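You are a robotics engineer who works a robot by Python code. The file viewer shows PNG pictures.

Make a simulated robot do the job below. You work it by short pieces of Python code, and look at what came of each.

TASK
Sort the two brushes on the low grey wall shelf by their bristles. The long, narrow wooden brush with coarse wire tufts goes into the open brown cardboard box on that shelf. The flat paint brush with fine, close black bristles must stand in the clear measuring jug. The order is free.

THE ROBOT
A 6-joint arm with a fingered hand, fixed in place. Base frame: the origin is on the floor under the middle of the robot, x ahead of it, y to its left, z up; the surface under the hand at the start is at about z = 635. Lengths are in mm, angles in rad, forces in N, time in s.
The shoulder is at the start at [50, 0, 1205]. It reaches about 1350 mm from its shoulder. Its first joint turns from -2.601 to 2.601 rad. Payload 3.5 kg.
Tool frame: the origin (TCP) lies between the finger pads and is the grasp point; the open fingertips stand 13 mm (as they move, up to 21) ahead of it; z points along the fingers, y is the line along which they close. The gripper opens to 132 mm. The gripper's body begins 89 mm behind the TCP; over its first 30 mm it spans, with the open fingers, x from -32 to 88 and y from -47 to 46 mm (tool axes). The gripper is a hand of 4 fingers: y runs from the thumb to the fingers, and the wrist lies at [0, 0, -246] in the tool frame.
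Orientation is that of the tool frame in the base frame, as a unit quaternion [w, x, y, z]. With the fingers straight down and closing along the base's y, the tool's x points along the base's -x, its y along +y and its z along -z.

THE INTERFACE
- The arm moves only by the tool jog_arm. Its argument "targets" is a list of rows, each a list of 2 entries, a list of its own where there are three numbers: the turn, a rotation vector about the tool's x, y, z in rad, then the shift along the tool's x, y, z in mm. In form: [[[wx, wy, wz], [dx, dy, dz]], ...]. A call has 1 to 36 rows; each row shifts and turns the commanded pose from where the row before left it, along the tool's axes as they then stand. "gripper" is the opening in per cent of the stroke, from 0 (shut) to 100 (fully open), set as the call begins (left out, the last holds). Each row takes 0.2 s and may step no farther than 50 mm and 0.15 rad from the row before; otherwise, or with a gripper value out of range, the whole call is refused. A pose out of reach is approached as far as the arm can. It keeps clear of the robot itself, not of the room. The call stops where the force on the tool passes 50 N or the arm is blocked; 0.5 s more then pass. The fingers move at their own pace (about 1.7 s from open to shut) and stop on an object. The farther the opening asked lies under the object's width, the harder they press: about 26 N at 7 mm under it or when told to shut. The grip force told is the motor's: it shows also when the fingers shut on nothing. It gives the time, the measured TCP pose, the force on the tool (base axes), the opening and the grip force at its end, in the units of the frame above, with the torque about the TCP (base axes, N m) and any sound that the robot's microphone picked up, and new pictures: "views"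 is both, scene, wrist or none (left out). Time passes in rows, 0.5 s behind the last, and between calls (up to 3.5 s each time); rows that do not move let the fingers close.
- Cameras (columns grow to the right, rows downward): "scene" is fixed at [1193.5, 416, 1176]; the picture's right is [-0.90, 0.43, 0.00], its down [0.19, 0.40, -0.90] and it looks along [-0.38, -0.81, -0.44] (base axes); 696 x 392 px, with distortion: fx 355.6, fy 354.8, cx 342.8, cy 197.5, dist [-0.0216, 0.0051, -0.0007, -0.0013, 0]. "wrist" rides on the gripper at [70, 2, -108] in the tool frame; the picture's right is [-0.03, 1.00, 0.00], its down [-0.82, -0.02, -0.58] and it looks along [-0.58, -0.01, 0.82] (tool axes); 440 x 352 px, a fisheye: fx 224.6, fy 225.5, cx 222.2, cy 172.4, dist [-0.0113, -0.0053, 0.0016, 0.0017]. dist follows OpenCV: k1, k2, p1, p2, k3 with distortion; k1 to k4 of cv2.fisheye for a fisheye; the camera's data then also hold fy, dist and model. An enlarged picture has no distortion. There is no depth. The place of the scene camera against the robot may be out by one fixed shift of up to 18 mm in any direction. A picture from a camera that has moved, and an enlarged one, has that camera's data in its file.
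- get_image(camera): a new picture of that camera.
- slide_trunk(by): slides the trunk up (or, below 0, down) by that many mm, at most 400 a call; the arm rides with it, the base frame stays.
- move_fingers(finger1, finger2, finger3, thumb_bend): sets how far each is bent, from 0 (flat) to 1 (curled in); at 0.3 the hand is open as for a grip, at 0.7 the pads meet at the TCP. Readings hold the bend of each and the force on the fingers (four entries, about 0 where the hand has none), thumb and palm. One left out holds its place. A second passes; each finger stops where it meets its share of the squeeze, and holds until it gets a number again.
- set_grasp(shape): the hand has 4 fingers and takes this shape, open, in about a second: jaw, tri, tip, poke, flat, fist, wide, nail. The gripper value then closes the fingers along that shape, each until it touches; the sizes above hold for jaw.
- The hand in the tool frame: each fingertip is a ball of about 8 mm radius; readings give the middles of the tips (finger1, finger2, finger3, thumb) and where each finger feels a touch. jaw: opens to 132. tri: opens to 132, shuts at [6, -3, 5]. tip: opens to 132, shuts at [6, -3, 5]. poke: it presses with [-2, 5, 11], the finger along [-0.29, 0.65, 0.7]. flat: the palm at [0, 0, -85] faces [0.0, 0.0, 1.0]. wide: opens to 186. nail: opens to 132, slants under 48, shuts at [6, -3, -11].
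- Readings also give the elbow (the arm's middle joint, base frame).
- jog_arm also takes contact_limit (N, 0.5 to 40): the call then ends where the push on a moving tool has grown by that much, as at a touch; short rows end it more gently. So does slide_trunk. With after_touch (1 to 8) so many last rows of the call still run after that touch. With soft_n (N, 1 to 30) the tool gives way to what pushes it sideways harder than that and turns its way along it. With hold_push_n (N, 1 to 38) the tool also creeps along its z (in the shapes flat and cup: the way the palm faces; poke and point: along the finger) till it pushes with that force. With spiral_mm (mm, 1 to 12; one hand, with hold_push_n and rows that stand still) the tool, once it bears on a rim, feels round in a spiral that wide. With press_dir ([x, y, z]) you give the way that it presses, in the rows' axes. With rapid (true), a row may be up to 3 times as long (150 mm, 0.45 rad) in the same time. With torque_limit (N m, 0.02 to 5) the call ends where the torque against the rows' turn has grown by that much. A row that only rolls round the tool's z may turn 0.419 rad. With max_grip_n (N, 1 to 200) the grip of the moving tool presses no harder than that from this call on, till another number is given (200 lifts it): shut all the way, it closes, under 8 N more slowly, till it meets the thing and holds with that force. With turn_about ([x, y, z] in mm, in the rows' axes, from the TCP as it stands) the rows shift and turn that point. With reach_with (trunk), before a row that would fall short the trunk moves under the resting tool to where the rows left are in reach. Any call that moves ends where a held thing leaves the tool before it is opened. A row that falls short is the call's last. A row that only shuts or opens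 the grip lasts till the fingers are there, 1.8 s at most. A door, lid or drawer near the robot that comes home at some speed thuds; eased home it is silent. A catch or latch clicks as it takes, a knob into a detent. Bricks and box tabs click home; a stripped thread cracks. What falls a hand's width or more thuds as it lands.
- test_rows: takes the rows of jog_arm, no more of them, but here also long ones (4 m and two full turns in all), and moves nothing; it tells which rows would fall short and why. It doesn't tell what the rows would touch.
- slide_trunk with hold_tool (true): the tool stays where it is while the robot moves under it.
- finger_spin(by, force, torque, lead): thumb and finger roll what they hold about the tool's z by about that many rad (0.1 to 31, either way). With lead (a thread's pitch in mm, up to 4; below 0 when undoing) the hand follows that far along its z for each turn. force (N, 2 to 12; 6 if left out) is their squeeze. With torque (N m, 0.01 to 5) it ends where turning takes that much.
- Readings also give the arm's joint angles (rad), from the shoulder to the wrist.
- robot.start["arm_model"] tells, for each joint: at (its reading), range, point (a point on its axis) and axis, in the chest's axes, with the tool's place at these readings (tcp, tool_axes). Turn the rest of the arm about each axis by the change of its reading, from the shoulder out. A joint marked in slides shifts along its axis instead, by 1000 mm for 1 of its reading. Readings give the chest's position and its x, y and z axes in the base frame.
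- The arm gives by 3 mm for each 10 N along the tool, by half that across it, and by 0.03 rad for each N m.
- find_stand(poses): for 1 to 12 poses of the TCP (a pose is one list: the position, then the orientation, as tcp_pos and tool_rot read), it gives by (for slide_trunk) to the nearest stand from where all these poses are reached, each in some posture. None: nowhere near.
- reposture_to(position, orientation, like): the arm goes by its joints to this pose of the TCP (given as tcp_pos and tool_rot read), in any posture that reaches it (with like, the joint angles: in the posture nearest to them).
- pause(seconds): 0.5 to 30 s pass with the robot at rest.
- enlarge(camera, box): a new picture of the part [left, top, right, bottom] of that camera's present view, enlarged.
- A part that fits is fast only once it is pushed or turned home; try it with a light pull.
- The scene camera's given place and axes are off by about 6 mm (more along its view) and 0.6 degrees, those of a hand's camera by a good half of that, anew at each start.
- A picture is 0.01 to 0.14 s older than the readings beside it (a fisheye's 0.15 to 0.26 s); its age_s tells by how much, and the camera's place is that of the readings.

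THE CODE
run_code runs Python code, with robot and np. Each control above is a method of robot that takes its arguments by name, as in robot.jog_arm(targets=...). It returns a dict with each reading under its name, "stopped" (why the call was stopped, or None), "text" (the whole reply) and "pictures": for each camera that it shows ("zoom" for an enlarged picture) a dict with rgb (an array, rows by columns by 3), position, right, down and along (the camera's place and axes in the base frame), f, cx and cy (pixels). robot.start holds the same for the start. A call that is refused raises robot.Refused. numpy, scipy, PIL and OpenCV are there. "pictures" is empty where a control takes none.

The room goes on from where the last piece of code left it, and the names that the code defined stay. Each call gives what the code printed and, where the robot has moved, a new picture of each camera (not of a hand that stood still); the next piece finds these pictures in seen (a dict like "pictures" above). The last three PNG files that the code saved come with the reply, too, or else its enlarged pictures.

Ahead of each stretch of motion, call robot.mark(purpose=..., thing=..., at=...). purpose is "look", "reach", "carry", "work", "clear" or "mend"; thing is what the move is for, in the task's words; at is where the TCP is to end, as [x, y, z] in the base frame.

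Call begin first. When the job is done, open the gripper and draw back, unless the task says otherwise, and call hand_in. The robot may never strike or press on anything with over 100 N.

Request:
begin()

```text
The code runs in /workdir/runs/start0.
time_s: 0.0
tcp_pos: [698.4, -363.3, 958.0]
tool_rot: [0.0, 0.0, 1.0, 0.0]
contact_force: [0.4, -1.1, 0.4]
moment: [-0.03, -0.02, -0.03]
width: 131.7
gripper_force: 0.0
shape: jaw
bend: [0.3, 0.3, 0.3, 0.3]
finger forces: [0.0, 0.0, 0.0, 0.0, 0.1, 0.0]
fingertips: [[17.4, 73.9, 4.5], [-17.4, 73.8, 5.2], [-17.9, -73.6, 5.3], [18.4, -74.1, 4.7]]
joint angles: [0.51, 0.0, 0.131, 0.131, 0.0, -1.571, -2.08]
elbow: [613.3, -313.0, 1203.9]
trunk travel left (down, up): [-870.0, 100.0]
chest position: [0.3, -0.8, 1204.6]
chest axes: [[1.0, 0.0, 0.0], [0.0, 1.0, 0.0], [0.0, 0.0, 1.0]]
at 0 s; pictures: scene, wrist
```

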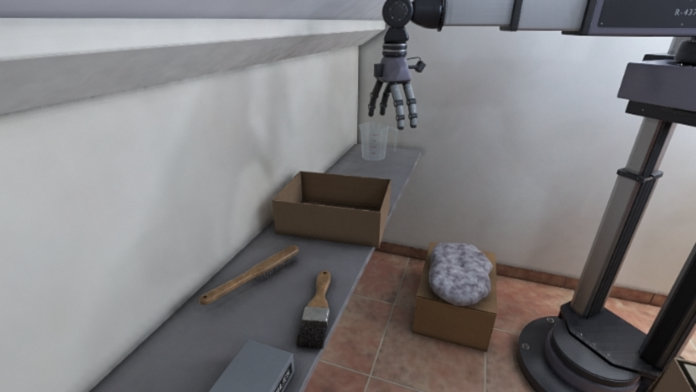

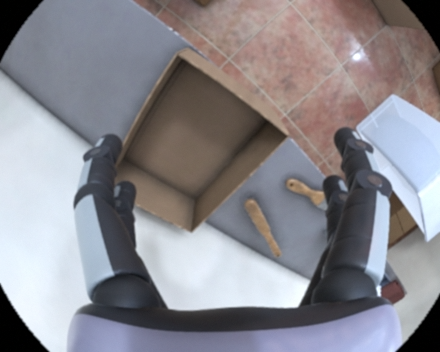

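```python
import numpy as np, cv2, json
from PIL import Image
s=robot.start
print(s.keys())
print(s['arm_model'])
for k,p in s['pictures'].items():
    print(k,{a:(b if a!='rgb' else b.shape) for a,b in p.items()})
z1=robot.enlarge(camera='scene',box=[180,220,360,370])
z2=robot.enlarge(camera='scene',box=[260,100,440,260])
z3=robot.enlarge(camera='wrist',box=[210,130,380,300])
for z in (z1,z2,z3):
    print({a:(b if a!='rgb' else b.shape) for a,b in z['pictures']['zoom'].items()})
```

```text
dict_keys(['stopped', 'text', 'time_s', 'tcp_pos', 'tool_rot', 'contact_force', 'moment', 'width', 'gripper_force', 'shape', 'bend', 'finger forces', 'fingertips', 'joint angles', 'elbow', 'trunk travel left (down, up)', 'chest position', 'chest axes', 'pictures', 'arm_model'])
{'at': [0.50964, 0.0, 0.13142, 0.13142, 0.0, -1.5708, -2.08043], 'range': [[-2.56563, 2.56563], [0.0, 0.0], [0.0, 0.31416], [0.0, 0.31416], [-2.86234, 2.86234], [-2.00713, 2.00713], [-3.00197, 3.00197]], 'point': [[50.0, 0.0, -110.0], [50.0, 0.0, 0.0], [479.0, -239.8, 0.0], [611.1, -313.7, 0.0], [611.1, -313.7, 0.0], [698.4, -362.4, 0.0], [698.4, -362.4, -65.0]], 'axis': [[0.0, 0.0, -1.0], [0.0, 0.0, 0.0], [0.8729, -0.4879, 0.0], [0.8729, -0.4879, 0.0], [0.8729, -0.4879, 0.0], [-0.4879, -0.8729, 0.0], [-0.0001, 0.0, -1.0]], 'slides': [False, False, True, True, False, False, False], 'tcp': [698.4, -362.5, -246.4], 'tool_axes': [[-1.0, 0.0, 0.0001], [0.0, 1.0, 0.0], [-0.0001, 0.0, -1.0]]}
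scene {'position': array([1193.5,  416. , 1176. ]), 'right': array([-0.9034,  0.4288,  0.    ]), 'down': array([ 0.1891,  0.3985, -0.8975]), 'along': array([-0.3848, -0.8108, -0.4411]), 'f': 355.6, 'cx': 342.8, 'cy': 197.5, 'fy': 354.8, 'dist': array([-0.0216,  0.0051, -0.0007, -0.0013,  0.    ]), 'model': 'radial', 'age_s': 0.102, 'rgb': (392, 696, 3)}
wrist {'position': array([ 627.5, -359. , 1065.8]), 'right': array([2.500e-02, 9.997e-01, 3.000e-04]), 'down': array([ 0.8157, -0.0205,  0.5781]), 'along': array([ 0.578 , -0.0143, -0.816 ]), 'f': 224.6, 'cx': 222.2, 'cy': 172.4, 'fy': 225.5, 'dist': array([-0.0113, -0.0053,  0.0016,  0.0017]), 'model': 'fisheye', 'age_s': 0.223, 'rgb': (352, 440, 3)}
{'position': array([1193.5,  416. , 1176. ]), 'right': array([-0.9034,  0.4288,  0.    ]), 'down': array([ 0.1891,  0.3985, -0.8975]), 'along': array([-0.3848, -0.8108, -0.4411]), 'f': 911.7, 'cx': 535.8, 'cy': -57.8, 'age_s': 0.102, 'rgb': (390, 696, 3)}
{'position': array([1193.5,  416. , 1176. ]), 'right': array([-0.9034,  0.4288,  0.    ]), 'down': array([ 0.1891,  0.3985, -0.8975]), 'along': array([-0.3848, -0.8108, -0.4411]), 'f': 860.7, 'cx': 330.0, 'cy': 237.3, 'age_s': 0.102, 'rgb': (390, 696, 3)}
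{'position': array([ 627.5, -359. , 1065.8]), 'right': array([2.500e-02, 9.997e-01, 3.000e-04]), 'down': array([ 0.8157, -0.0205,  0.5781]), 'along': array([ 0.578 , -0.0143, -0.816 ]), 'f': 412.0, 'cx': 25.1, 'cy': 100.7, 'age_s': 0.223, 'rgb': (440, 440, 3)}
at 0 s; pictures: 002_zoom.png, 003_zoom.png, 004_zoom.png
```

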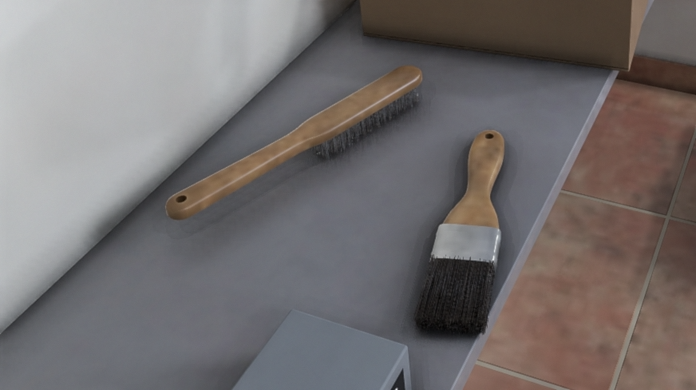

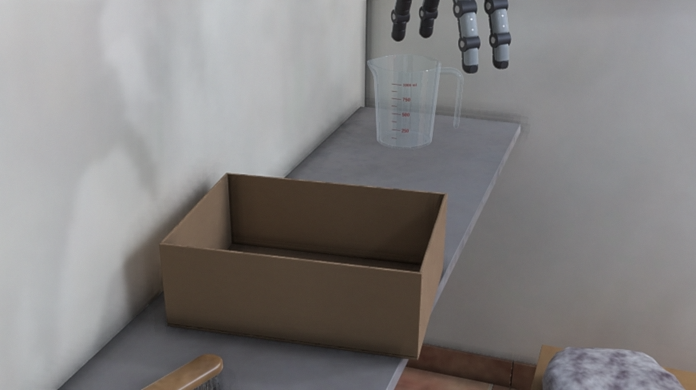

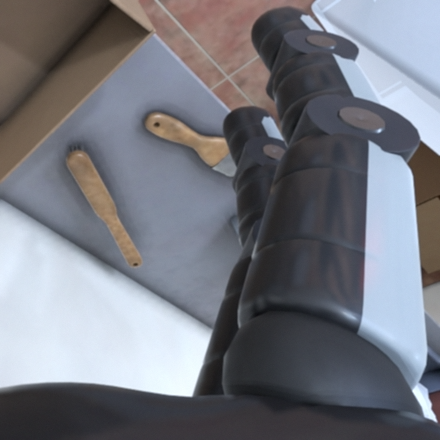

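```python
from scipy.spatial.transform import Rotation as Rot
def ray(p,u,v):
    f=p['f']; fy=p.get('fy',f)
    K=np.array([[f,0,p['cx']],[0,fy,p['cy']],[0,0,1.]])
    pt=np.array([[[u,v]]],float)
    m=p.get('model')
    if m=='fisheye': x,y=cv2.fisheye.undistortPoints(pt,K,np.array(p['dist'],float))[0,0]
    elif m=='radial': x,y=cv2.undistortPoints(pt,K,np.array(p['dist'],float))[0,0]
    else: x,y=(u-p['cx'])/f,(v-p['cy'])/fy
    d=np.array(p['right'])*x+np.array(p['down'])*y+np.array(p['along'])
    return np.array(p['position'],float),d/np.linalg.norm(d)
def proj(p,P):
    P=np.atleast_2d(np.array(P,float))-p['position']
    c=P@np.array([p['right'],p['down'],p['along']]).T
    f=p['f']; fy=p.get('fy',f)
    K=np.array([[f,0,p['cx']],[0,fy,p['cy']],[0,0,1.]])
    m=p.get('model')
    if m=='fisheye': return cv2.fisheye.projectPoints(c[None],np.zeros(3),np.zeros(3),K,np.array(p['dist'],float))[0][0]
    return cv2.projectPoints(c,np.zeros(3),np.zeros(3),K,np.array(p['dist'],float) if m=='radial' else np.zeros(5))[0][:,0]
def tri(*obs):
    A=np.zeros((3,3));b=np.zeros(3);rs=[]
    for p,u,v in obs:
        o,d=ray(p,u,v);M=np.eye(3)-np.outer(d,d);A+=M;b+=M@o;rs.append((o,M))
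    X=np.linalg.solve(A,b)
    return X.round(1),[round(float(np.linalg.norm(M@(X-o))),1) for o,M in rs]
def onz(p,u,v,z):
    o,d=ray(p,u,v);return (o+d*(z-o[2])/d[2]).round(1)
np.set_printoptions(suppress=True,precision=3)
S0=s['pictures']['scene'];W0=s['pictures']['wrist']
Z1=z1['pictures']['zoom'];Z2=z2['pictures']['zoom'];Z3=z3['pictures']['zoom']
print('wire hole',tri((Z1,181,199),(Z3,136,264)))
print('wire head',tri((Z1,413,70),(Z3,74,154)))
print('paint hole',tri((Z1,489.5,136),(Z3,157,125)))
z4=robot.enlarge(camera='wrist',box=[90,30,310,250])
z5=robot.enlarge(camera='scene',box=[335,110,425,175])
z6=robot.enlarge(camera='scene',box=[260,265,370,355])
Z4,Z5,Z6=[z['pictures']['zoom'] for z in (z4,z5,z6)]
```

```text
wire hole (array([1209.5, -198.8,  686.5]), [3.2, 3.2])
wire head (array([ 985.8, -304.3,  675.8]), [2.5, 2.5])
paint hole (array([ 952.1, -199. ,  660.1]), [4.4, 4.4])
at 0 s; pictures: 005_zoom.png, 006_zoom.png, 007_zoom.png
```

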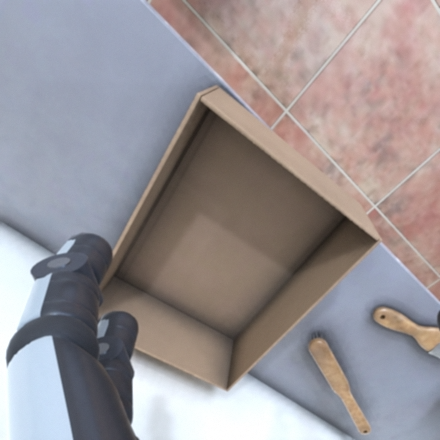

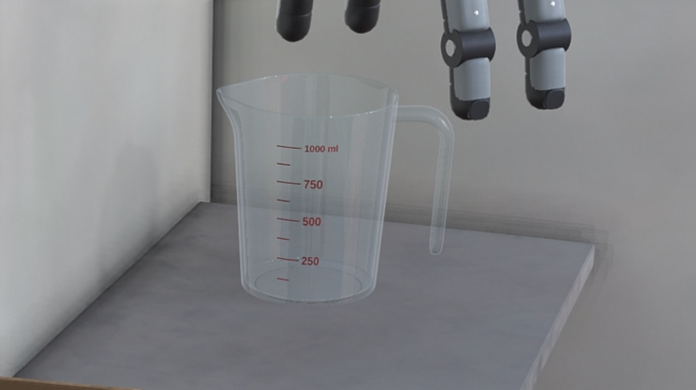

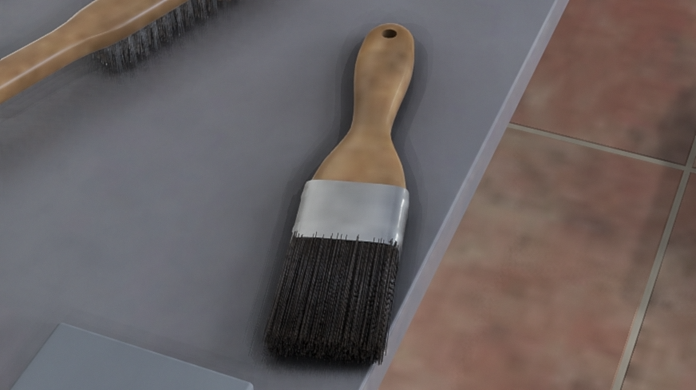

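```python
print('far front',tri((Z2,446,195),(Z4,199,94)))
print('near front',tri((Z2,421,273),(Z4,379,241)))
print('near wall',tri((Z2,160,244),(Z4,227,390)))
print('near wall bottom',tri((Z2,166,324),(Z4,234,338)))
for z in (740,745,750):
    print(z,[onz(Z2,*q,z) for q in [(227,174),(446,195),(421,273),(160,244)]])
print('bottoms',[onz(Z2,*q,635) for q in [(166,324),(417,358)]])
print('shelf far corners',onz(Z5,200,202,635),onz(Z5,594,244,635))
print('shelf edge',onz(Z1,614,71,635),onz(Z1,451,389,635),onz(Z4,143,0,635),onz(Z4,439,297,635))
print('wall',onz(Z1,0,335,635),onz(Z1,355,0,635),onz(Z4,0,222,635),onz(Z4,340,437,635))
print('jug bottom',onz(Z5,243,285,635),onz(Z5,375,285,635),onz(Z5,309,304,635))
print('paint',[onz(Z6,*q,652) for q in [(389,33),(392,23),(372,133),(305,181),(408,188),(294,235),(400,244),(266,345),(384,355)]])
print('grey box', onz(Z1,293,310,700),onz(Z1,408,346,700))
z7=robot.enlarge(camera='scene',box=[0,0,420,230])
z8=robot.enlarge(camera='scene',box=[190,235,310,315])
Z7,Z8=[z['pictures']['zoom'] for z in (z7,z8)]
```

```text
far front (array([ 645.1, -416. ,  751.4]), [6.0, 6.0])
near front (array([ 777.7, -253.4,  751.7]), [5.6, 5.6])
near wall (array([1001. , -432.6,  753.6]), [3.8, 3.8])
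near wall bottom (array([1001.9, -434. ,  647.9]), [2.1, 2.1])
740 [array([ 855.7, -620.2,  740. ]), array([ 627. , -432.5,  740. ]), array([ 762.8, -266.7,  740. ]), array([ 994.1, -452.3,  740. ])]
745 [array([ 859.6, -608.3,  745. ]), array([ 633.5, -422.8,  745. ]), array([ 767.8, -258.8,  745. ]), array([ 996.4, -442.4,  745. ])]
750 [array([ 863.5, -596.4,  750. ]), array([ 640., -413.,  750.]), array([ 772.7, -251. ,  750. ]), array([ 998.7, -432.4,  750. ])]
bottoms [array([ 996.4, -451.6,  635. ]), array([ 764.5, -263. ,  635. ])]
shelf far corners [  403.3 -1103.4   635. ] [ 171.4 -872.6  635. ]
shelf edge [ 778.6 -267.7  635. ] [1065.7   13.5  635. ] [ 579.2 -484.2  635. ] [ 938.5 -110.1  635. ]
wall [1342.2 -166.4  635. ] [ 983.1 -529.7  635. ] [ 799.  -733.2  635. ] [1313.7 -231.6  635. ]
jug bottom [ 467.6 -907.6  635. ] [ 378.  -865.1  635. ] [ 443.3 -850.7  635. ]
paint [array([ 946. , -204.8,  652. ]), array([ 941.1, -212.1,  652. ]), array([ 984.2, -135.5,  652. ]), array([1025.8, -118.4,  652. ]), array([983.1, -93. , 652. ]), array([1042.2,  -88. ,  652. ]), array([1000.4,  -62.2,  652. ]), array([1073.7,  -34.5,  652. ]), array([1030.6,   -8.4,  652. ])]
grey box [1153.2  -36.9  700. ] [1094.5   21.8  700. ]
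at 0 s; pictures: 008_zoom.png, 009_zoom.png
```

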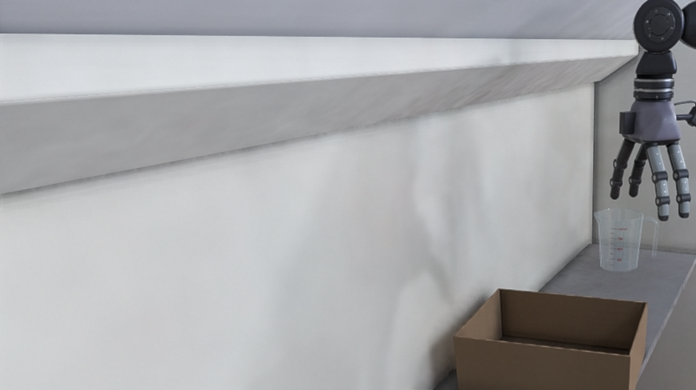

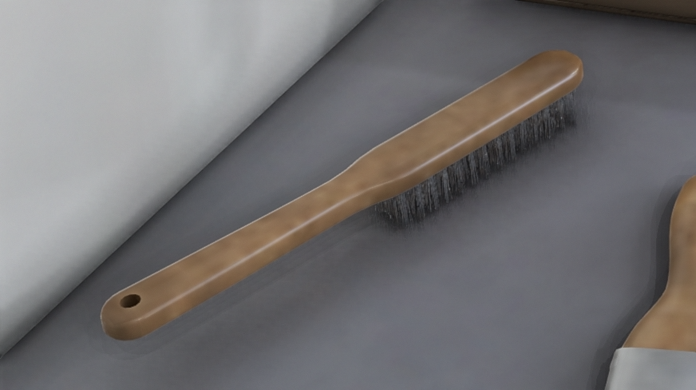

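```python
n=np.array([1,-1,0])/2**.5; a=np.array([1,1,0])/2**.5
def sh(P): P=np.array(P,float); return np.array([P@a,P@n,P[2]]).round(1)
def onplane(p,u,v,nn,c):
    o,d=ray(p,u,v);return o+d*(c-o@nn)/(d@nn)
print('corner',sh(onz(Z5,200,202,640)), sh(onz(Z5,594,244,640)))
aend=-490
for q in [(594,83),(637,57),(637,41),(594,243)]:
    print(q,sh(onplane(Z7,*q,a,aend)))
print('cam',sh(S0['position']))
for q in [(0,194),(0,101),(0,33),(300,141),(300,80),(300,37)]:
    o,d=ray(Z7,*q); print(q,'dz/dn',d[2]/(d@n))
def Rq(q): return Rot.from_quat([q[1],q[2],q[3],q[0]])
def qR(R): x,y,z,w=R.as_quat(); return [w,x,y,z]
def Rdown(xang,tilt=0):
    # tool x heading xang (deg); tilt (deg) swings the fingers toward that heading, tool x goes up
    h=np.array([np.cos(np.radians(xang)),np.sin(np.radians(xang)),0]);t=np.radians(tilt)
    x=h*np.cos(t)+np.array([0,0,1])*np.sin(t); z=h*np.sin(t)-np.array([0,0,1])*np.cos(t)
    return Rot.from_matrix(np.array([x,np.cross(z,x),z]).T)
def rows_of(P0,R0,poses):
    rows=[]
    for P,R in poses:
        P=np.array(P,float)
        rows.append([(R0.inv()*R).as_rotvec().tolist(),R0.inv().apply(P-P0).tolist()]);P0,R0=P,R
    return rows
P0=np.array(s['tcp_pos']);R0=Rq(s['tool_rot'])
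print(robot.test_rows(targets=rows_of(P0,R0,[([900,-300,900],Rdown(195)),([1040,-265,780],Rdown(205)),([1070,-265,670],Rdown(205))]))['text'])
print(robot.test_rows(targets=rows_of(P0,R0,[(P0+[0,0,-20],R0),(P0+[0,0,-50],R0),(P0+[0,0,-100],R0)]))['text'])
print(robot.find_stand(poses=[[1070,-265,670]+qR(Rdown(205))])['text'])
```

```text
corner [-479.9 1060.6  640. ] [-480.7  736.5  640. ]
(594, 83) [-490.  1056.8 1086. ]
(637, 57) [-490.   941.6 1150.1]
(637, 41) [-490.   943.5 1187.2]
(594, 243) [-490.  1047.8  639.5]
cam [1138.1  549.8 1176. ]
(0, 194) dz/dn -0.1818774443955022
(0, 101) dz/dn -0.06644925708646807
(0, 33) dz/dn 0.015284532687364571
(300, 141) dz/dn -0.1871464808437693
(300, 80) dz/dn -0.06585738752213038
(300, 37) dz/dn 0.016850193754593703
would fall short: row 1, 2, 3 (row 1: the arm can't take that pose from this posture; short by 214.0 mm and 0.262 rad; no clear posture reaches the last pose from here; with reach_with the robot looks for a place from which the rows are in reach)
fingertips at the last pose, as now bent (base frame): [[1022.0, -205.0, 665.0], [1055.0, -189.0, 665.0], [1118.0, -324.0, 665.0], [1085.0, -339.0, 665.0]]
would fall short: row 1, 2, 3 (row 1: the arm can't take that pose from this posture; short by 20.0 mm and 0.0 rad; the last pose is in reach with the trunk moved by -100.0 mm; with reach_with the robot looks for a place from which the rows are in reach)
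fingertips at the last pose, as now bent (base frame): [[680.0, -288.0, 853.0], [716.0, -288.0, 853.0], [716.0, -436.0, 853.0], [680.0, -436.0, 853.0]]
by: None
at 0 s; pictures: scene, wrist
```

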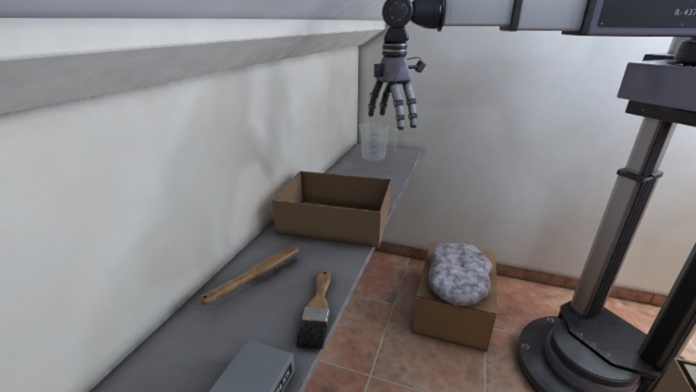

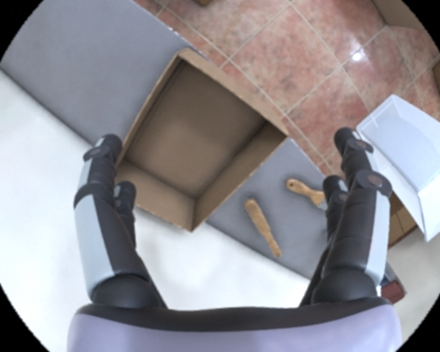

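```python
for P in ([900,-300,958],[1000,-265,958],[1070,-265,958],[1110,-265,958]):
    print(P,robot.test_rows(targets=rows_of(P0,R0,[(P,Rdown(205))]))['text'].split('\n')[0])
for z in (955,950,940,930,908,858,758,708,670,658):
    print(z,robot.find_stand(poses=[[1070,-265,z]+qR(Rdown(205))])['text'].split('\n')[0], '|', robot.test_rows(targets=rows_of(P0,R0,[([1070,-265,z],Rdown(205))]))['text'].split('\n')[0])
import inspect
print([m for m in dir(robot) if not m.startswith('_')])
```

```text
[900, -300, 958] every row is in reach
[1000, -265, 958] every row is in reach
[1070, -265, 958] every row is in reach
[1110, -265, 958] every row is in reach
955 by: None | would fall short: row 1 (row 1: the arm can't take that pose from this posture; short by 169.0 mm and 0.192 rad; no clear posture reaches the last pose from here; with reach_with the robot looks for a place from which the rows are in reach)
950 by: None | would fall short: row 1 (row 1: the arm can't take that pose from this posture; short by 264.0 mm and 0.314 rad; no clear posture reaches the last pose from here; with reach_with the robot looks for a place from which the rows are in reach)
940 by: None | would fall short: row 1 (row 1: the arm can't take that pose from this posture; short by 325.0 mm and 0.367 rad; no clear posture reaches the last pose from here; with reach_with the robot looks for a place from which the rows are in reach)
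930 by: None | would fall short: row 1 (row 1: the arm can't take that pose from this posture; short by 349.0 mm and 0.401 rad; no clear posture reaches the last pose from here; with reach_with the robot looks for a place from which the rows are in reach)
908 by: None | would fall short: row 1 (row 1: the arm can't take that pose from this posture; short by 376.0 mm and 0.419 rad; the last pose is in reach with the trunk moved by -50.0 mm; with reach_with the robot looks for a place from which the rows are in reach)
858 by: None | would fall short: row 1 (row 1: the arm can't take that pose from this posture; short by 391.0 mm and 0.436 rad; the last pose is in reach with the trunk moved by -100.0 mm; with reach_with the robot looks for a place from which the rows are in reach)
758 by: None | would fall short: row 1 (row 1: the arm can't take that pose from this posture; short by 431.0 mm and 0.436 rad; the last pose is in reach with the trunk moved by -200.0 mm; with reach_with the robot looks for a place from which the rows are in reach)
708 by: None | would fall short: row 1 (row 1: the arm can't take that pose from this posture; short by 457.0 mm and 0.419 rad; the last pose is in reach with the trunk moved by -250.0 mm; with reach_with the robot looks for a place from which the rows are in reach)
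670 by: None | would fall short: row 1 (row 1: the arm can't take that pose from this posture; short by 479.0 mm and 0.419 rad; no clear posture reaches the last pose from here; with reach_with the robot looks for a place from which the rows are in reach)
658 by: None | would fall short: row 1 (row 1: the arm can't take that pose from this posture; short by 486.0 mm and 0.419 rad; the last pose is in reach with the trunk moved by -300.0 mm; with reach_with the robot looks for a place from which the rows are in reach)
['Refused', 'start']
at 0 s; pictures: scene, wrist
```

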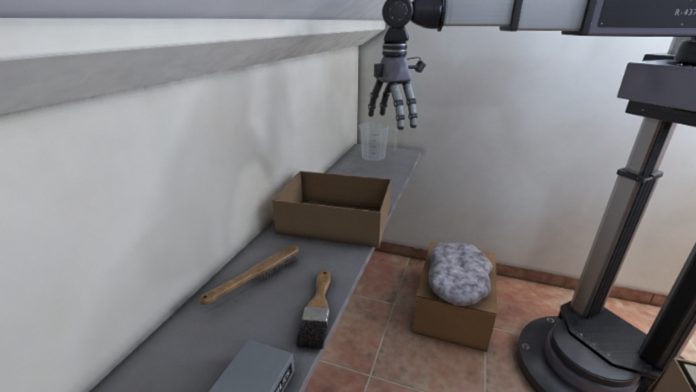

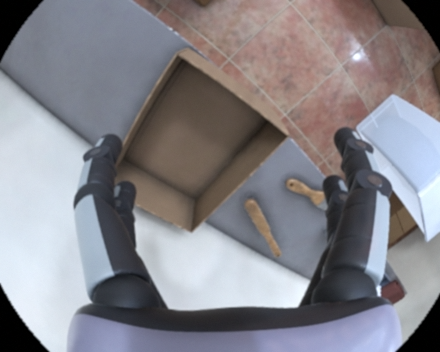

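```python
from scipy.spatial.transform import Slerp
LW=246.4
st={'P':P0.copy(),'R':R0,'last':s}
def show(r):
    print({k:r.get(k) for k in ('stopped','time_s','tcp_pos','tool_rot','contact_force','moment','width','gripper_force','finger forces','joint angles','chest position')})
def wrist(P,R): return np.array(P,float)-R.apply([0,0,LW])
def path(P0,R0,xy,R1,step=40,rstep=0.12,nmin=2):
    # TCP straight in plan to xy; height follows from the fixed wrist height
    wz=wrist(P0,R0)[2]; sl=Slerp([0,1],Rot.concatenate([R0,R1]))
    for N in range(nmin,37):
        ps=[]
        for i in range(1,N+1):
            t=i/N; t=0.35*t+0.65*(3*t*t-2*t**3)
            R=sl(t); p=(1-t)*P0[:2]+t*np.array(xy,float)
            ps.append((np.array([p[0],p[1],wz+R.apply([0,0,LW])[2]]),R))
        rows=rows_of(P0,R0,ps)
        if max(np.linalg.norm(r[1]) for r in rows)<=step and max(np.linalg.norm(r[0]) for r in rows)<=rstep: break
    return ps,rows
def go(xy,R1,test=False,step=40,rstep=0.12,**kw):
    ps,rows=path(st['P'],st['R'],xy,R1,step,rstep)
    t=robot.test_rows(targets=rows)['text'].split('\n')[0]
    if test or 'every row' not in t:
        print('TEST',len(rows),t); return None
    r=robot.jog_arm(targets=rows,**kw); st['P'],st['R']=ps[-1]; st['last']=r; show(r); return r
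def trunk(by,**kw):
    r=robot.slide_trunk(by=float(by),**kw); st['P']=st['P']+[0,0,by]; st['last']=r; show(r); return r
robot.mark(purpose='reach',thing='wooden brush with coarse wire tufts',at=[1070,-265,672])
r=trunk(-170)
r=go([1070,-265],Rdown(205),gripper=55,views='both')
```

```text
{'stopped': None, 'time_s': 2.3, 'tcp_pos': [697.7, -362.9, 786.7], 'tool_rot': [0.0, 0.0, 1.0, 0.0], 'contact_force': [0.0, -0.1, 1.3], 'moment': [0.01, -0.02, -0.03], 'width': 131.7, 'gripper_force': 0.0, 'finger forces': [0.0, 0.0, 0.1, 0.0, 0.0, 0.0], 'joint angles': [0.51, 0.0, 0.131, 0.131, 0.0, -1.571, -2.08], 'chest position': [-0.5, -1.7, 1034.6]}
{'stopped': None, 'time_s': 5.2, 'tcp_pos': [1070.0, -261.6, 788.8], 'tool_rot': [-0.002, -0.214, 0.977, 0.0], 'contact_force': [-0.3, -0.7, 0.1], 'moment': [0.0, 0.03, -0.02], 'width': 71.9, 'gripper_force': 0.2, 'finger forces': [0.1, 0.0, 0.0, 0.0, 0.0, 0.1], 'joint angles': [0.251, 0.0, 0.288, 0.286, -0.002, -1.576, -2.253], 'chest position': [-0.3, -0.0, 1035.1]}
at 5 s; pictures: scene, wrist
```

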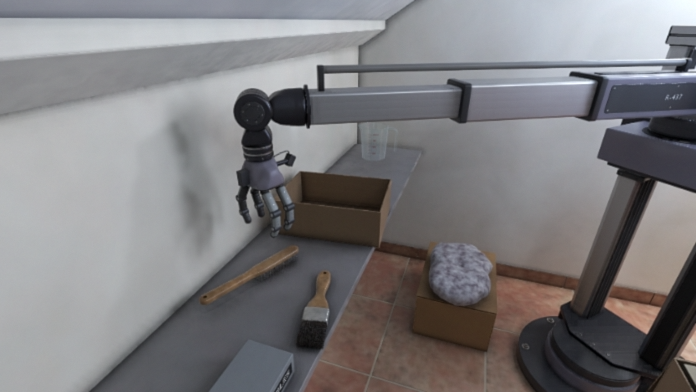

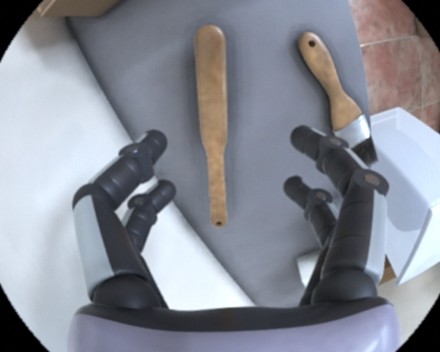

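```python
W1=seen['wrist'];S1=seen['scene']
print({a_:(b if a_!='rgb' else b.shape) for a_,b in W1.items()})
Z9=robot.enlarge(camera='wrist',box=[110,15,330,235])['pictures']['zoom']
Z10=robot.enlarge(camera='wrist',box=[260,20,410,170])['pictures']['zoom']
Z11=robot.enlarge(camera='scene',box=[200,150,340,260])['pictures']['zoom']
print(st['last']['fingertips'])
for Z in (Z9,Z10,Z11): print({a_:(b if a_!='rgb' else b.shape) for a_,b in Z.items()})
```

```text
{'position': array([1006.7, -289.6,  897.1]), 'right': array([-0.393,  0.919,  0.001]), 'down': array([0.753, 0.321, 0.575]), 'along': array([ 0.528,  0.227, -0.818]), 'f': 224.6, 'cx': 222.2, 'cy': 172.4, 'fy': 225.5, 'dist': array([-0.011, -0.005,  0.002,  0.002]), 'model': 'fisheye', 'age_s': 0.225, 'rgb': (352, 440, 3)}
[[18.3, 44.2, 4.7], [-18.3, 44.4, 4.9], [-17.8, -43.8, 5.0], [18.2, -43.4, 5.5]]
{'position': array([1006.7, -289.6,  897.1]), 'right': array([-0.393,  0.919,  0.001]), 'down': array([0.753, 0.321, 0.575]), 'along': array([ 0.528,  0.227, -0.818]), 'f': 328.9, 'cx': 225.3, 'cy': 325.8, 'age_s': 0.225, 'rgb': (440, 440, 3)}
{'position': array([1006.7, -289.6,  897.1]), 'right': array([-0.393,  0.919,  0.001]), 'down': array([0.753, 0.321, 0.575]), 'along': array([ 0.528,  0.227, -0.818]), 'f': 331.9, 'cx': -56.5, 'cy': 422.2, 'age_s': 0.225, 'rgb': (440, 440, 3)}
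{'position': array([1193.5,  416. , 1176. ]), 'right': array([-0.903,  0.429,  0.   ]), 'down': array([ 0.189,  0.399, -0.897]), 'along': array([-0.385, -0.811, -0.441]), 'f': 1253.4, 'cx': 605.1, 'cy': 167.8, 'age_s': 0.104, 'rgb': (390, 696, 3)}
at 5 s; pictures: 043_zoom.png, 044_zoom.png, 045_zoom.png
```

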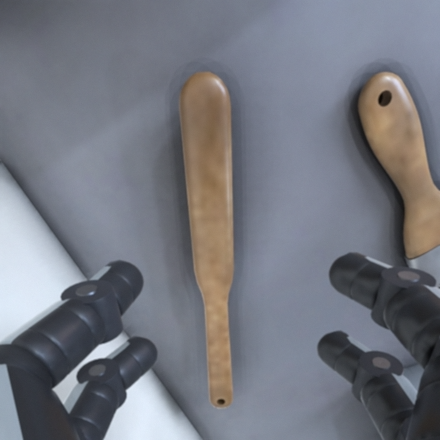

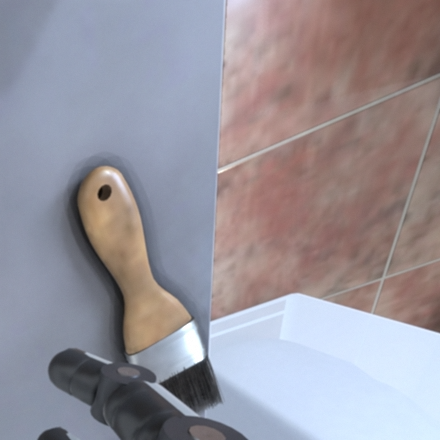

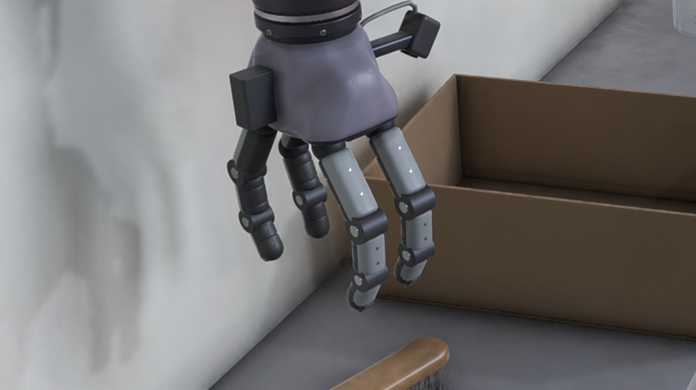

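```python
r=st['last'];Pm=np.array(r['tcp_pos']);Rm=Rq(r['tool_rot'])
tips1=Pm+Rm.apply(np.array([[18,44,5],[-18,44,5],[-18,-44,5],[18,-44,5]]))
print('tips in Z11',proj(Z11,tips1)); print('tips in Z9',proj(Z9,tips1))
tips0=P0+R0.apply(np.array([[18,74,5],[-18,74,5],[-18,-74,5],[18,-74,5]]))
print('tips in Z5',proj(Z5,tips0))
print('wire hole ww',tri((Z3,136,264),(Z9,221,401.5)),'all',tri((Z1,181,199),(Z3,136,264),(Z9,221,401.5)),'sw',tri((Z8,130.5,301),(Z9,221,401.5)))
print('paint hole ww',tri((Z3,157,125),(Z10,104.5,192.5)),'sw',tri((Z6,389,33),(Z10,104.5,192.5)))
print('ferrule corner',tri((Z6,305,181),(Z10,127,355)),tri((Z6,408,188),(Z10,194,319)))
from scipy.optimize import least_squares
def adj(p,dp,dr,tool=None):
    q=dict(p)
    if tool is not None: dp=tool.apply(dp); dr=tool.apply(dr)
    Rr=Rot.from_rotvec(dr); q['position']=np.array(p['position'])+dp
    for k in ('right','down','along'): q[k]=Rr.apply(p[k])
    return q
```

```text
tips in Z11 [[383.764 275.232]
 [336.763 299.927]
 [246.057 251.615]
 [292.885 229.949]]
tips in Z9 [[345.213 260.361]
 [329.945 337.87 ]
 [127.408 342.244]
 [108.196 266.344]]
tips in Z5 [[518.767  89.102]
 [444.45   98.944]
 [267.067  22.962]
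 [334.843  15.381]]
wire hole ww (array([1243.3, -192.3,  667.6]), [0.7, 0.7]) all (array([1212.7, -200.3,  688. ]), [6.9, 0.4, 7.3]) sw (array([1212.6, -200.3,  688.2]), [7.2, 7.2])
paint hole ww (array([ 968.6, -195.7,  645.1]), [0.5, 0.5]) sw (array([ 959.9, -197.8,  657.3]), [10.7, 10.7])
ferrule corner (array([1037.5, -115. ,  657.8]), [10.2, 10.2]) (array([996. , -88.3, 657.3]), [10.5, 10.5])
at 5 s; pictures: none, as the robot has not moved
```

```python
poseW={'0':R0,'1':Rm}
# observations: (name, picture, kind, u, v)
obs=[('wh',Z8,'s',130.5,301),('wh',Z3,'0',136,264),('wh',Z9,'1',221,401.5),
('ph',Z6,'s',389,33),('ph',Z3,'0',157,125),('ph',Z10,'1',104.5,192.5),
('f1',Z6,'s',305,181),('f1',Z10,'1',127,355),('f2',Z6,'s',408,188),('f2',Z10,'1',194,319),
('b1',Z2,'s',446,195),('b1',Z4,'0',199,94),('b2',Z2,'s',421,273),('b2',Z4,'0',379,241),('b3',Z2,'s',160,244),('b3',Z4,'0',227,390)]
known=[(tips1[2],Z11,'s',270,247),(tips1[3],Z11,'s',317,225),(tips1[1],Z11,'s',361,296),(tips1[0],Z11,'s',408,271),
(tips0[2],Z5,'s',293,25),(tips0[3],Z5,'s',362,17),(tips0[1],Z5,'s',470,102),(tips0[0],Z5,'s',546,92),
(tips1[0],Z9,'1',349,272),(tips1[1],Z9,'1',335,348),(tips1[2],Z9,'1',141,352),(tips1[3],Z9,'1',124,278)]
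def bundle(obs,known):
    names=sorted({o[0] for o in obs})
    X0=[tri(*[(p,u,v) for nm,p,k,u,v in obs if nm==n_])[0] for n_ in names]
    def cam(x,p,k): return adj(p,x[0:3],x[3:6]) if k=='s' else adj(p,x[6:9],x[9:12],poseW[k])
    def res(x):
        out=list(x[0:3]/10)+list(x[3:6]/0.008)+list(x[6:9]/3)+list(x[9:12]/0.005)
        for nm,p,k,u,v in obs:
            X=x[12+3*names.index(nm):][:3]; out+=list((proj(cam(x,p,k),X)[0]-[u,v])/(1.0 if k!='s' else 1.5))
        for X,p,k,u,v in known: out+=list((proj(cam(x,p,k),X)[0]-[u,v])/2.5)
        return np.array(out)
    o=least_squares(res,np.r_[np.zeros(12),np.ravel(X0)],x_scale='jac')
    print('cal',o.x[:12],'rms',np.sqrt(np.mean(o.fun**2)))
    pts={n_:o.x[12+3*i:][:3].round(1) for i,n_ in enumerate(names)}
    return o.x[:12],pts,o.fun
cal,pts,fun=bundle(obs,known);print(pts);print(fun.round(1))
def CS(p): return adj(p,cal[0:3],cal[3:6])
def CW(p,R): return adj(p,cal[6:9],cal[9:12],R)
def draw(p,Ps,rad=None,name='o.png',sc=2):
    im=cv2.resize(np.ascontiguousarray(p['rgb']),None,fx=sc,fy=sc,interpolation=cv2.INTER_CUBIC)
    for P in Ps:
        u,v=proj(p,P)[0]; rr=3 if rad is None else rad*p['f']/((P-p['position'])@p['along'])*sc
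        cv2.circle(im,(int(round((u+.5)*sc)),int(round((v+.5)*sc))),int(rr),(255,0,0),1)
    Image.fromarray(im).save(name)
draw(CW(Z9,Rm),tips1,8,'o1.png');draw(CS(Z11),tips1,8,'o2.png')
```

```text
cal [19.036  6.134  8.217  0.003 -0.003 -0.002  8.042 -2.773 -3.814 -0.001
 -0.002  0.007] rms 0.8762480388730285
{'b1': array([ 642.9, -425.2,  742.5]), 'b2': array([ 781.5, -256.9,  745.1]), 'b3': array([1013.2, -443.4,  745.7]), 'f1': array([1044. , -116.7,  652. ]), 'f2': array([1001.3,  -90.3,  652.5]), 'ph': array([ 963.6, -202.3,  651.8]), 'wh': array([1227.5, -203.1,  680.2])}
[ 1.9  0.6  0.8  0.4 -0.4 -0.2  2.7 -0.9 -1.3 -0.1 -0.4  1.4 -0.6 -0.3
 -1.   0.6  1.4 -0.9 -0.4  1.1 -1.4  1.7  0.8 -0.6 -0.7  0.1  0.5 -0.5
 -0.9  0.2  0.6 -0.6  0.8  0.2 -0.2  0.3  0.7  0.2 -0.3  0.4 -0.1 -0.1
  0.  -0.1  2.   0.3  1.2  0.6  2.  -0.5  1.2 -0.2 -0.1 -0.2 -1.1 -0.1
  0.5 -0.7 -0.9 -0.7 -0.9  0.7 -1.  -1.  -0.3 -0.5 -0.1  1.1]
at 5 s; pictures: o1.png, o2.png
```

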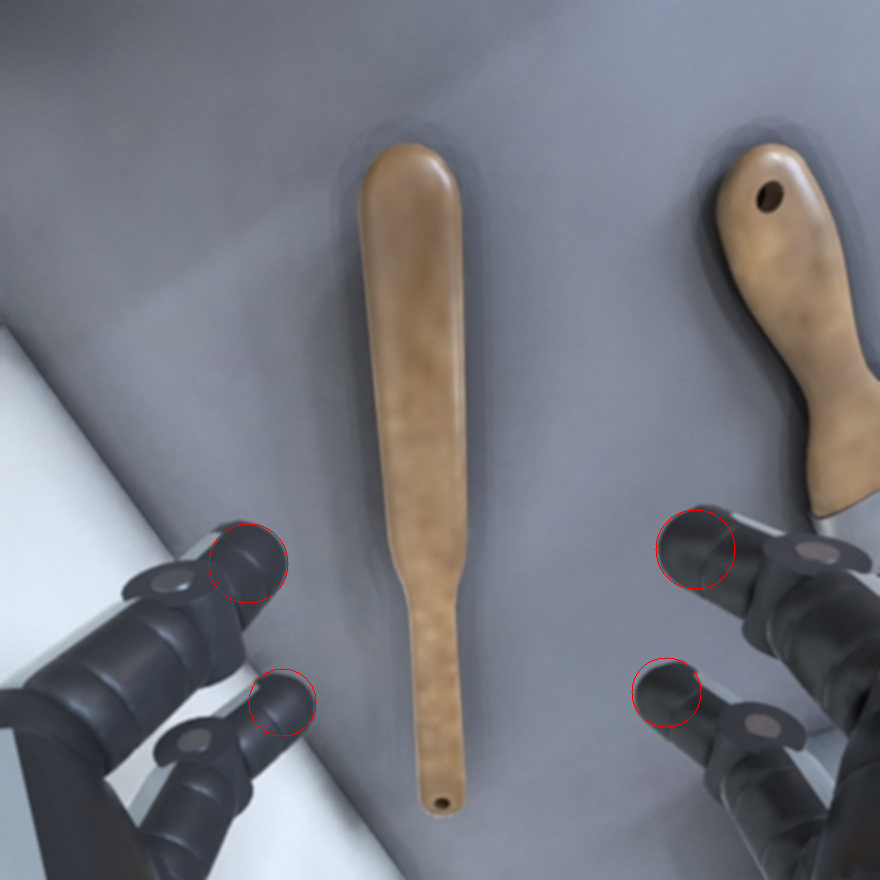

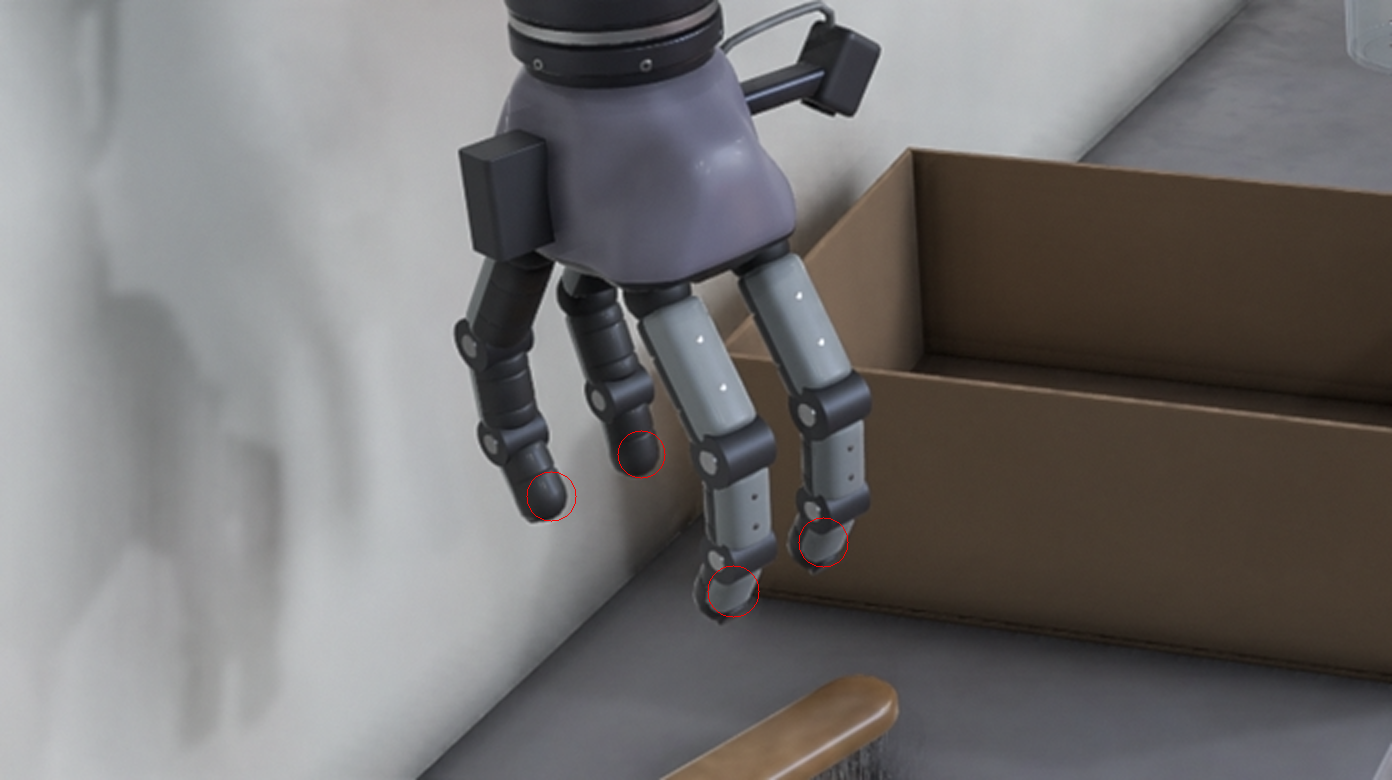

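```python
c9=CW(Z9,Rm);c8=CS(Z8);c10=CW(Z10,Rm);c6=CS(Z6)
print('head end',tri((c9,205,73),(c8,572,53)))
print('neck L',tri((c9,195,278),(c8,361,158)),'neck R',tri((c9,232,280),(c8,402,176)))
for z in (672,677):
  print(z)
  for nm,q in dict(head=(205,71.5),hL=(180,105),hR=(231,105),mL=(190,220),mR=(233,220),nL=(194,270),nR=(234,270),kL=(205,305),kR=(228,305),eL=(208.5,395),eR=(232.5,395),end=(221,408)).items():
    print(nm,onz(c9,*q,z),end='; ')
  print()
print('tuft foot',onz(c8,400,226,635),onz(c8,575,125,635))
print('box top',[onz(CS(Z2),*q,745) for q in [(227,174),(446,195),(421,273),(160,244)]])
for z in (630,635,640): print('box bottoms',[onz(CS(Z2),*q,z) for q in [(166,324),(417,358)]])
print('paint',[onz(c6,*q,648) for q in [(389,33),(392,23),(355,70),(414,70),(352,130),(392,135),(266,345),(384,355)]])
print('paint w',[onz(c10,*q,648) for q in [(104.5,192.5),(104,166),(78,205),(138,205),(124,295),(155,280),(127,355),(194,319)]])
```

```text
head end (array([ 995.9, -309.1,  672.5]), [0.1, 0.1])
neck L (array([1116.4, -271.4,  670.7]), [0.9, 0.9]) neck R (array([1103.8, -244.8,  674.8]), [2.1, 2.1])
672
head [ 995.4 -309.4  672. ]; hL [1015.4 -317.3  672. ]; hR [1004.  -290.1  672. ]; mL [1075.9 -290.1  672. ]; mR [1064.3 -262.6  672. ]; nL [1110.6 -274.8  672. ]; nR [1098.8 -246.8  672. ]; kL [1136.5 -256.1  672. ]; kR [1129.3 -238.8  672. ]; eL [1233.9 -215.6  672. ]; eR [1224.6 -193.4  672. ]; end [1246.9 -196.7  672. ]; 
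677
head [ 995.5 -309.1  677. ]; hL [1015.  -316.8  677. ]; hR [1003.9 -290.2  677. ]; mL [1074.2 -290.2  677. ]; mR [1062.9 -263.3  677. ]; nL [1108.2 -275.3  677. ]; nR [1096.7 -247.8  677. ]; kL [1133.6 -256.9  677. ]; kR [1126.5 -240.   677. ]; eL [1228.8 -217.3  677. ]; eR [1219.7 -195.6  677. ]; end [1241.5 -198.9  677. ]; 
tuft foot [1103.8 -257.2  635. ] [1000.3 -297.8  635. ]
box top [array([ 874.8, -609.9,  745. ]), array([ 647.2, -421.9,  745. ]), array([ 782.1, -258.1,  745. ]), array([1012.9, -444.5,  745. ])]
box bottoms [array([1011.9, -459.4,  630. ]), array([ 776.2, -266.7,  630. ])]
box bottoms [array([1013.7, -451.5,  635. ]), array([ 780.1, -260.4,  635. ])]
box bottoms [array([1015.5, -443.5,  640. ]), array([ 784.1, -254.2,  640. ])]
paint [array([ 961. , -207.9,  648. ]), array([ 956.1, -215.3,  648. ]), array([ 989.6, -186.9,  648. ]), array([ 961.1, -173.2,  648. ]), array([1008.3, -144.3,  648. ]), array([ 991.3, -132.1,  648. ]), array([1091.1,  -35.6,  648. ]), array([1047.3,   -8.8,  648. ])]
paint w [array([ 963.4, -201.2,  648. ]), array([ 952.8, -209.9,  648. ]), array([ 975.3, -212.6,  648. ]), array([ 960.5, -177.2,  648. ]), array([1008.3, -148. ,  648. ]), array([ 991.4, -134.5,  648. ]), array([1045.2, -113.9,  648. ]), array([1001.8,  -86.6,  648. ])]
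at 5 s; pictures: none, as the robot has not moved
```

```python
robot.mark(purpose='reach',thing='wooden brush with coarse wire tufts',at=[1080,-272,672])
r=go([1080,-273],Rdown(203.7))
r=trunk(671.5-r['tcp_pos'][2],contact_limit=None) if False else trunk(671.5-r['tcp_pos'][2])
Z12=robot.enlarge(camera='scene',box=[195,215,315,315])['pictures']['zoom']
Z13=robot.enlarge(camera='wrist',box=[110,60,330,280])['pictures']['zoom']
```

```text
{'stopped': None, 'time_s': 6.0, 'tcp_pos': [1080.5, -271.0, 789.0], 'tool_rot': [-0.001, -0.204, 0.979, 0.001], 'contact_force': [0.1, 0.2, -0.2], 'moment': [0.0, 0.05, 0.01], 'width': 71.9, 'gripper_force': 0.1, 'finger forces': [0.0, 0.1, 0.1, 0.1, 0.0, 0.0], 'joint angles': [0.258, 0.0, 0.293, 0.293, 0.0, -1.574, -2.241], 'chest position': [-0.3, -0.1, 1035.1]}
{'stopped': None, 'time_s': 7.9, 'tcp_pos': [1080.0, -270.6, 671.3], 'tool_rot': [-0.001, -0.204, 0.979, 0.001], 'contact_force': [0.4, -0.6, 0.1], 'moment': [0.01, 0.0, -0.02], 'width': 71.9, 'gripper_force': 0.0, 'finger forces': [0.0, 0.1, 0.1, 0.0, 0.1, 0.0], 'joint angles': [0.258, 0.0, 0.293, 0.293, 0.0, -1.574, -2.241], 'chest position': [0.5, 0.0, 917.6]}
at 8 s; pictures: scene, wrist, 049_zoom.png, 050_zoom.png
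```

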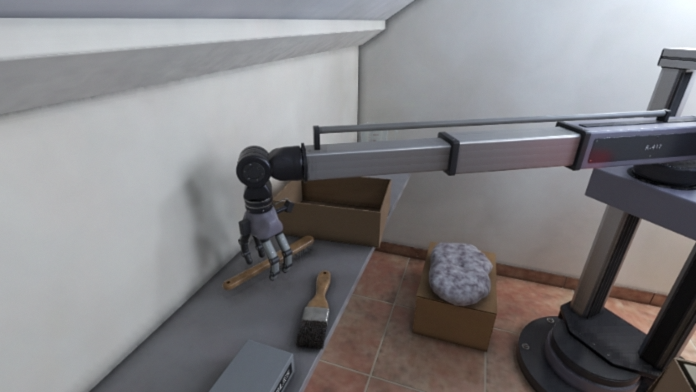

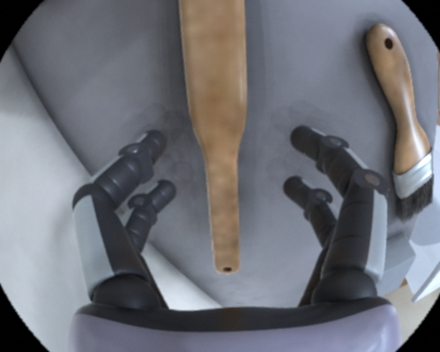

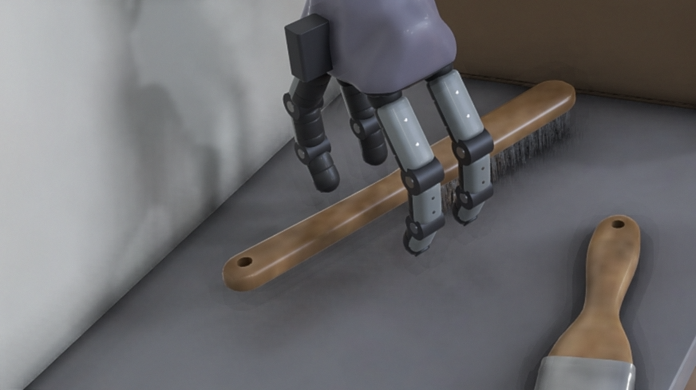

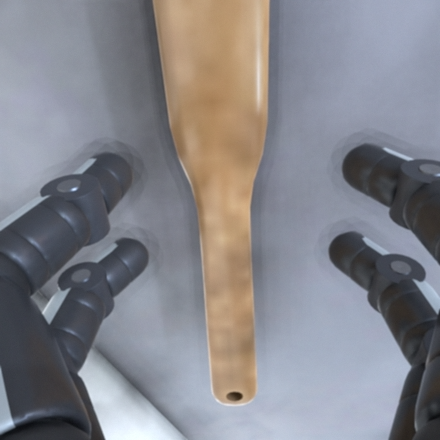

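```python
r=st['last'];Pm2=np.array(r['tcp_pos']);Rm2=Rq(r['tool_rot'])
c12=CS(Z12);c13=CW(Z13,Rm2);W2=CW(seen['wrist'],Rm2)
print('hole',tri((c12,245,262),(c13,234.5,396)))
print('head end',onz(c12,565,83,673))
for nm,q in dict(tL=(153,0),tR=(270,0),nL=(170,130),nR=(268,130),kL=(200,225),kR=(252,225),eL=(211,385),eR=(256,385)).items():
    print(nm,onz(c13,*q,674),end='; ')
print()
print('paint hole',tri((c12,618,224),(W2,389,44)))
Z14=robot.enlarge(camera='scene',box=[195,215,315,315])['pictures']['zoom']
print(np.abs(Z14['rgb'].astype(int)-Z12['rgb']).mean())
print(r['text'])
```

```text
hole (array([1175.9, -231.5,  677.4]), [0.5, 0.5])
head end [ 946.2 -334.   673. ]
tL [1021.7 -317.4  674. ]; tR [1010.8 -290.2  674. ]; nL [1052.5 -303.6  674. ]; nR [1041.5 -276.   674. ]; kL [1082.4 -283.4  674. ]; kR [1075.5 -266.1  674. ]; eL [1175.3 -244.3  674. ]; eR [1166.8 -222.8  674. ]; 
paint hole (array([ 959.1, -205.1,  650.8]), [2.9, 2.9])
0.8037651046271735
time_s: 7.9
tcp_pos: [1080.0, -270.6, 671.3]
tool_rot: [-0.001, -0.204, 0.979, 0.001]
contact_force: [0.4, -0.6, 0.1]
moment: [0.01, 0.0, -0.02]
width: 71.9
gripper_force: 0.0
shape: jaw
bend: [0.48, 0.48, 0.48, 0.48]
finger forces: [0.0, 0.1, 0.1, 0.0, 0.1, 0.0]
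fingertips: [[18.3, 44.2, 4.7], [-18.3, 44.4, 4.9], [-17.8, -43.8, 5.0], [18.2, -43.4, 5.5]]
joint angles: [0.258, 0.0, 0.293, 0.293, 0.0, -1.574, -2.241]
elbow: [982.7, -245.5, 917.0]
trunk travel left (down, up): [-582.0, 388.0]
chest position: [0.5, 0.0, 917.6]
chest axes: [[1.0, 0.0, -0.0001], [0.0, 1.0, 0.0], [0.0001, 0.0, 1.0]]
at 8 s; pictures: 052_zoom.png
```

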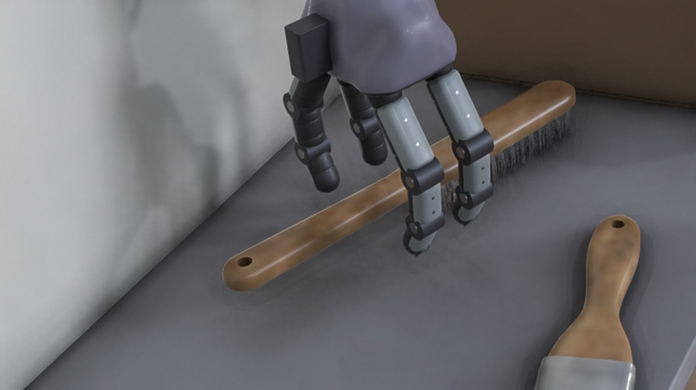

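```python
robot.mark(purpose='reach',thing='wooden brush with coarse wire tufts',at=[1025,-300,671])
r=go([1024.5,-301.5],Rdown(204.3),step=25,gripper=42,views='both')
Z12=robot.enlarge(camera='scene',box=[205,205,325,305])['pictures']['zoom']
Z13=robot.enlarge(camera='wrist',box=[110,60,330,280])['pictures']['zoom']
```

```text
{'stopped': None, 'time_s': 9.1, 'tcp_pos': [1024.5, -299.4, 670.2], 'tool_rot': [-0.001, -0.209, 0.978, 0.001], 'contact_force': [0.1, -0.8, 0.4], 'moment': [0.0, -0.04, 0.0], 'width': 52.8, 'gripper_force': 0.0, 'finger forces': [0.0, 0.1, 0.0, 0.1, 0.1, 0.1], 'joint angles': [0.298, 0.0, 0.271, 0.271, 0.0, -1.573, -2.29], 'chest position': [0.5, 0.0, 917.6]}
at 9 s; pictures: scene, wrist, 055_zoom.png, 056_zoom.png
```

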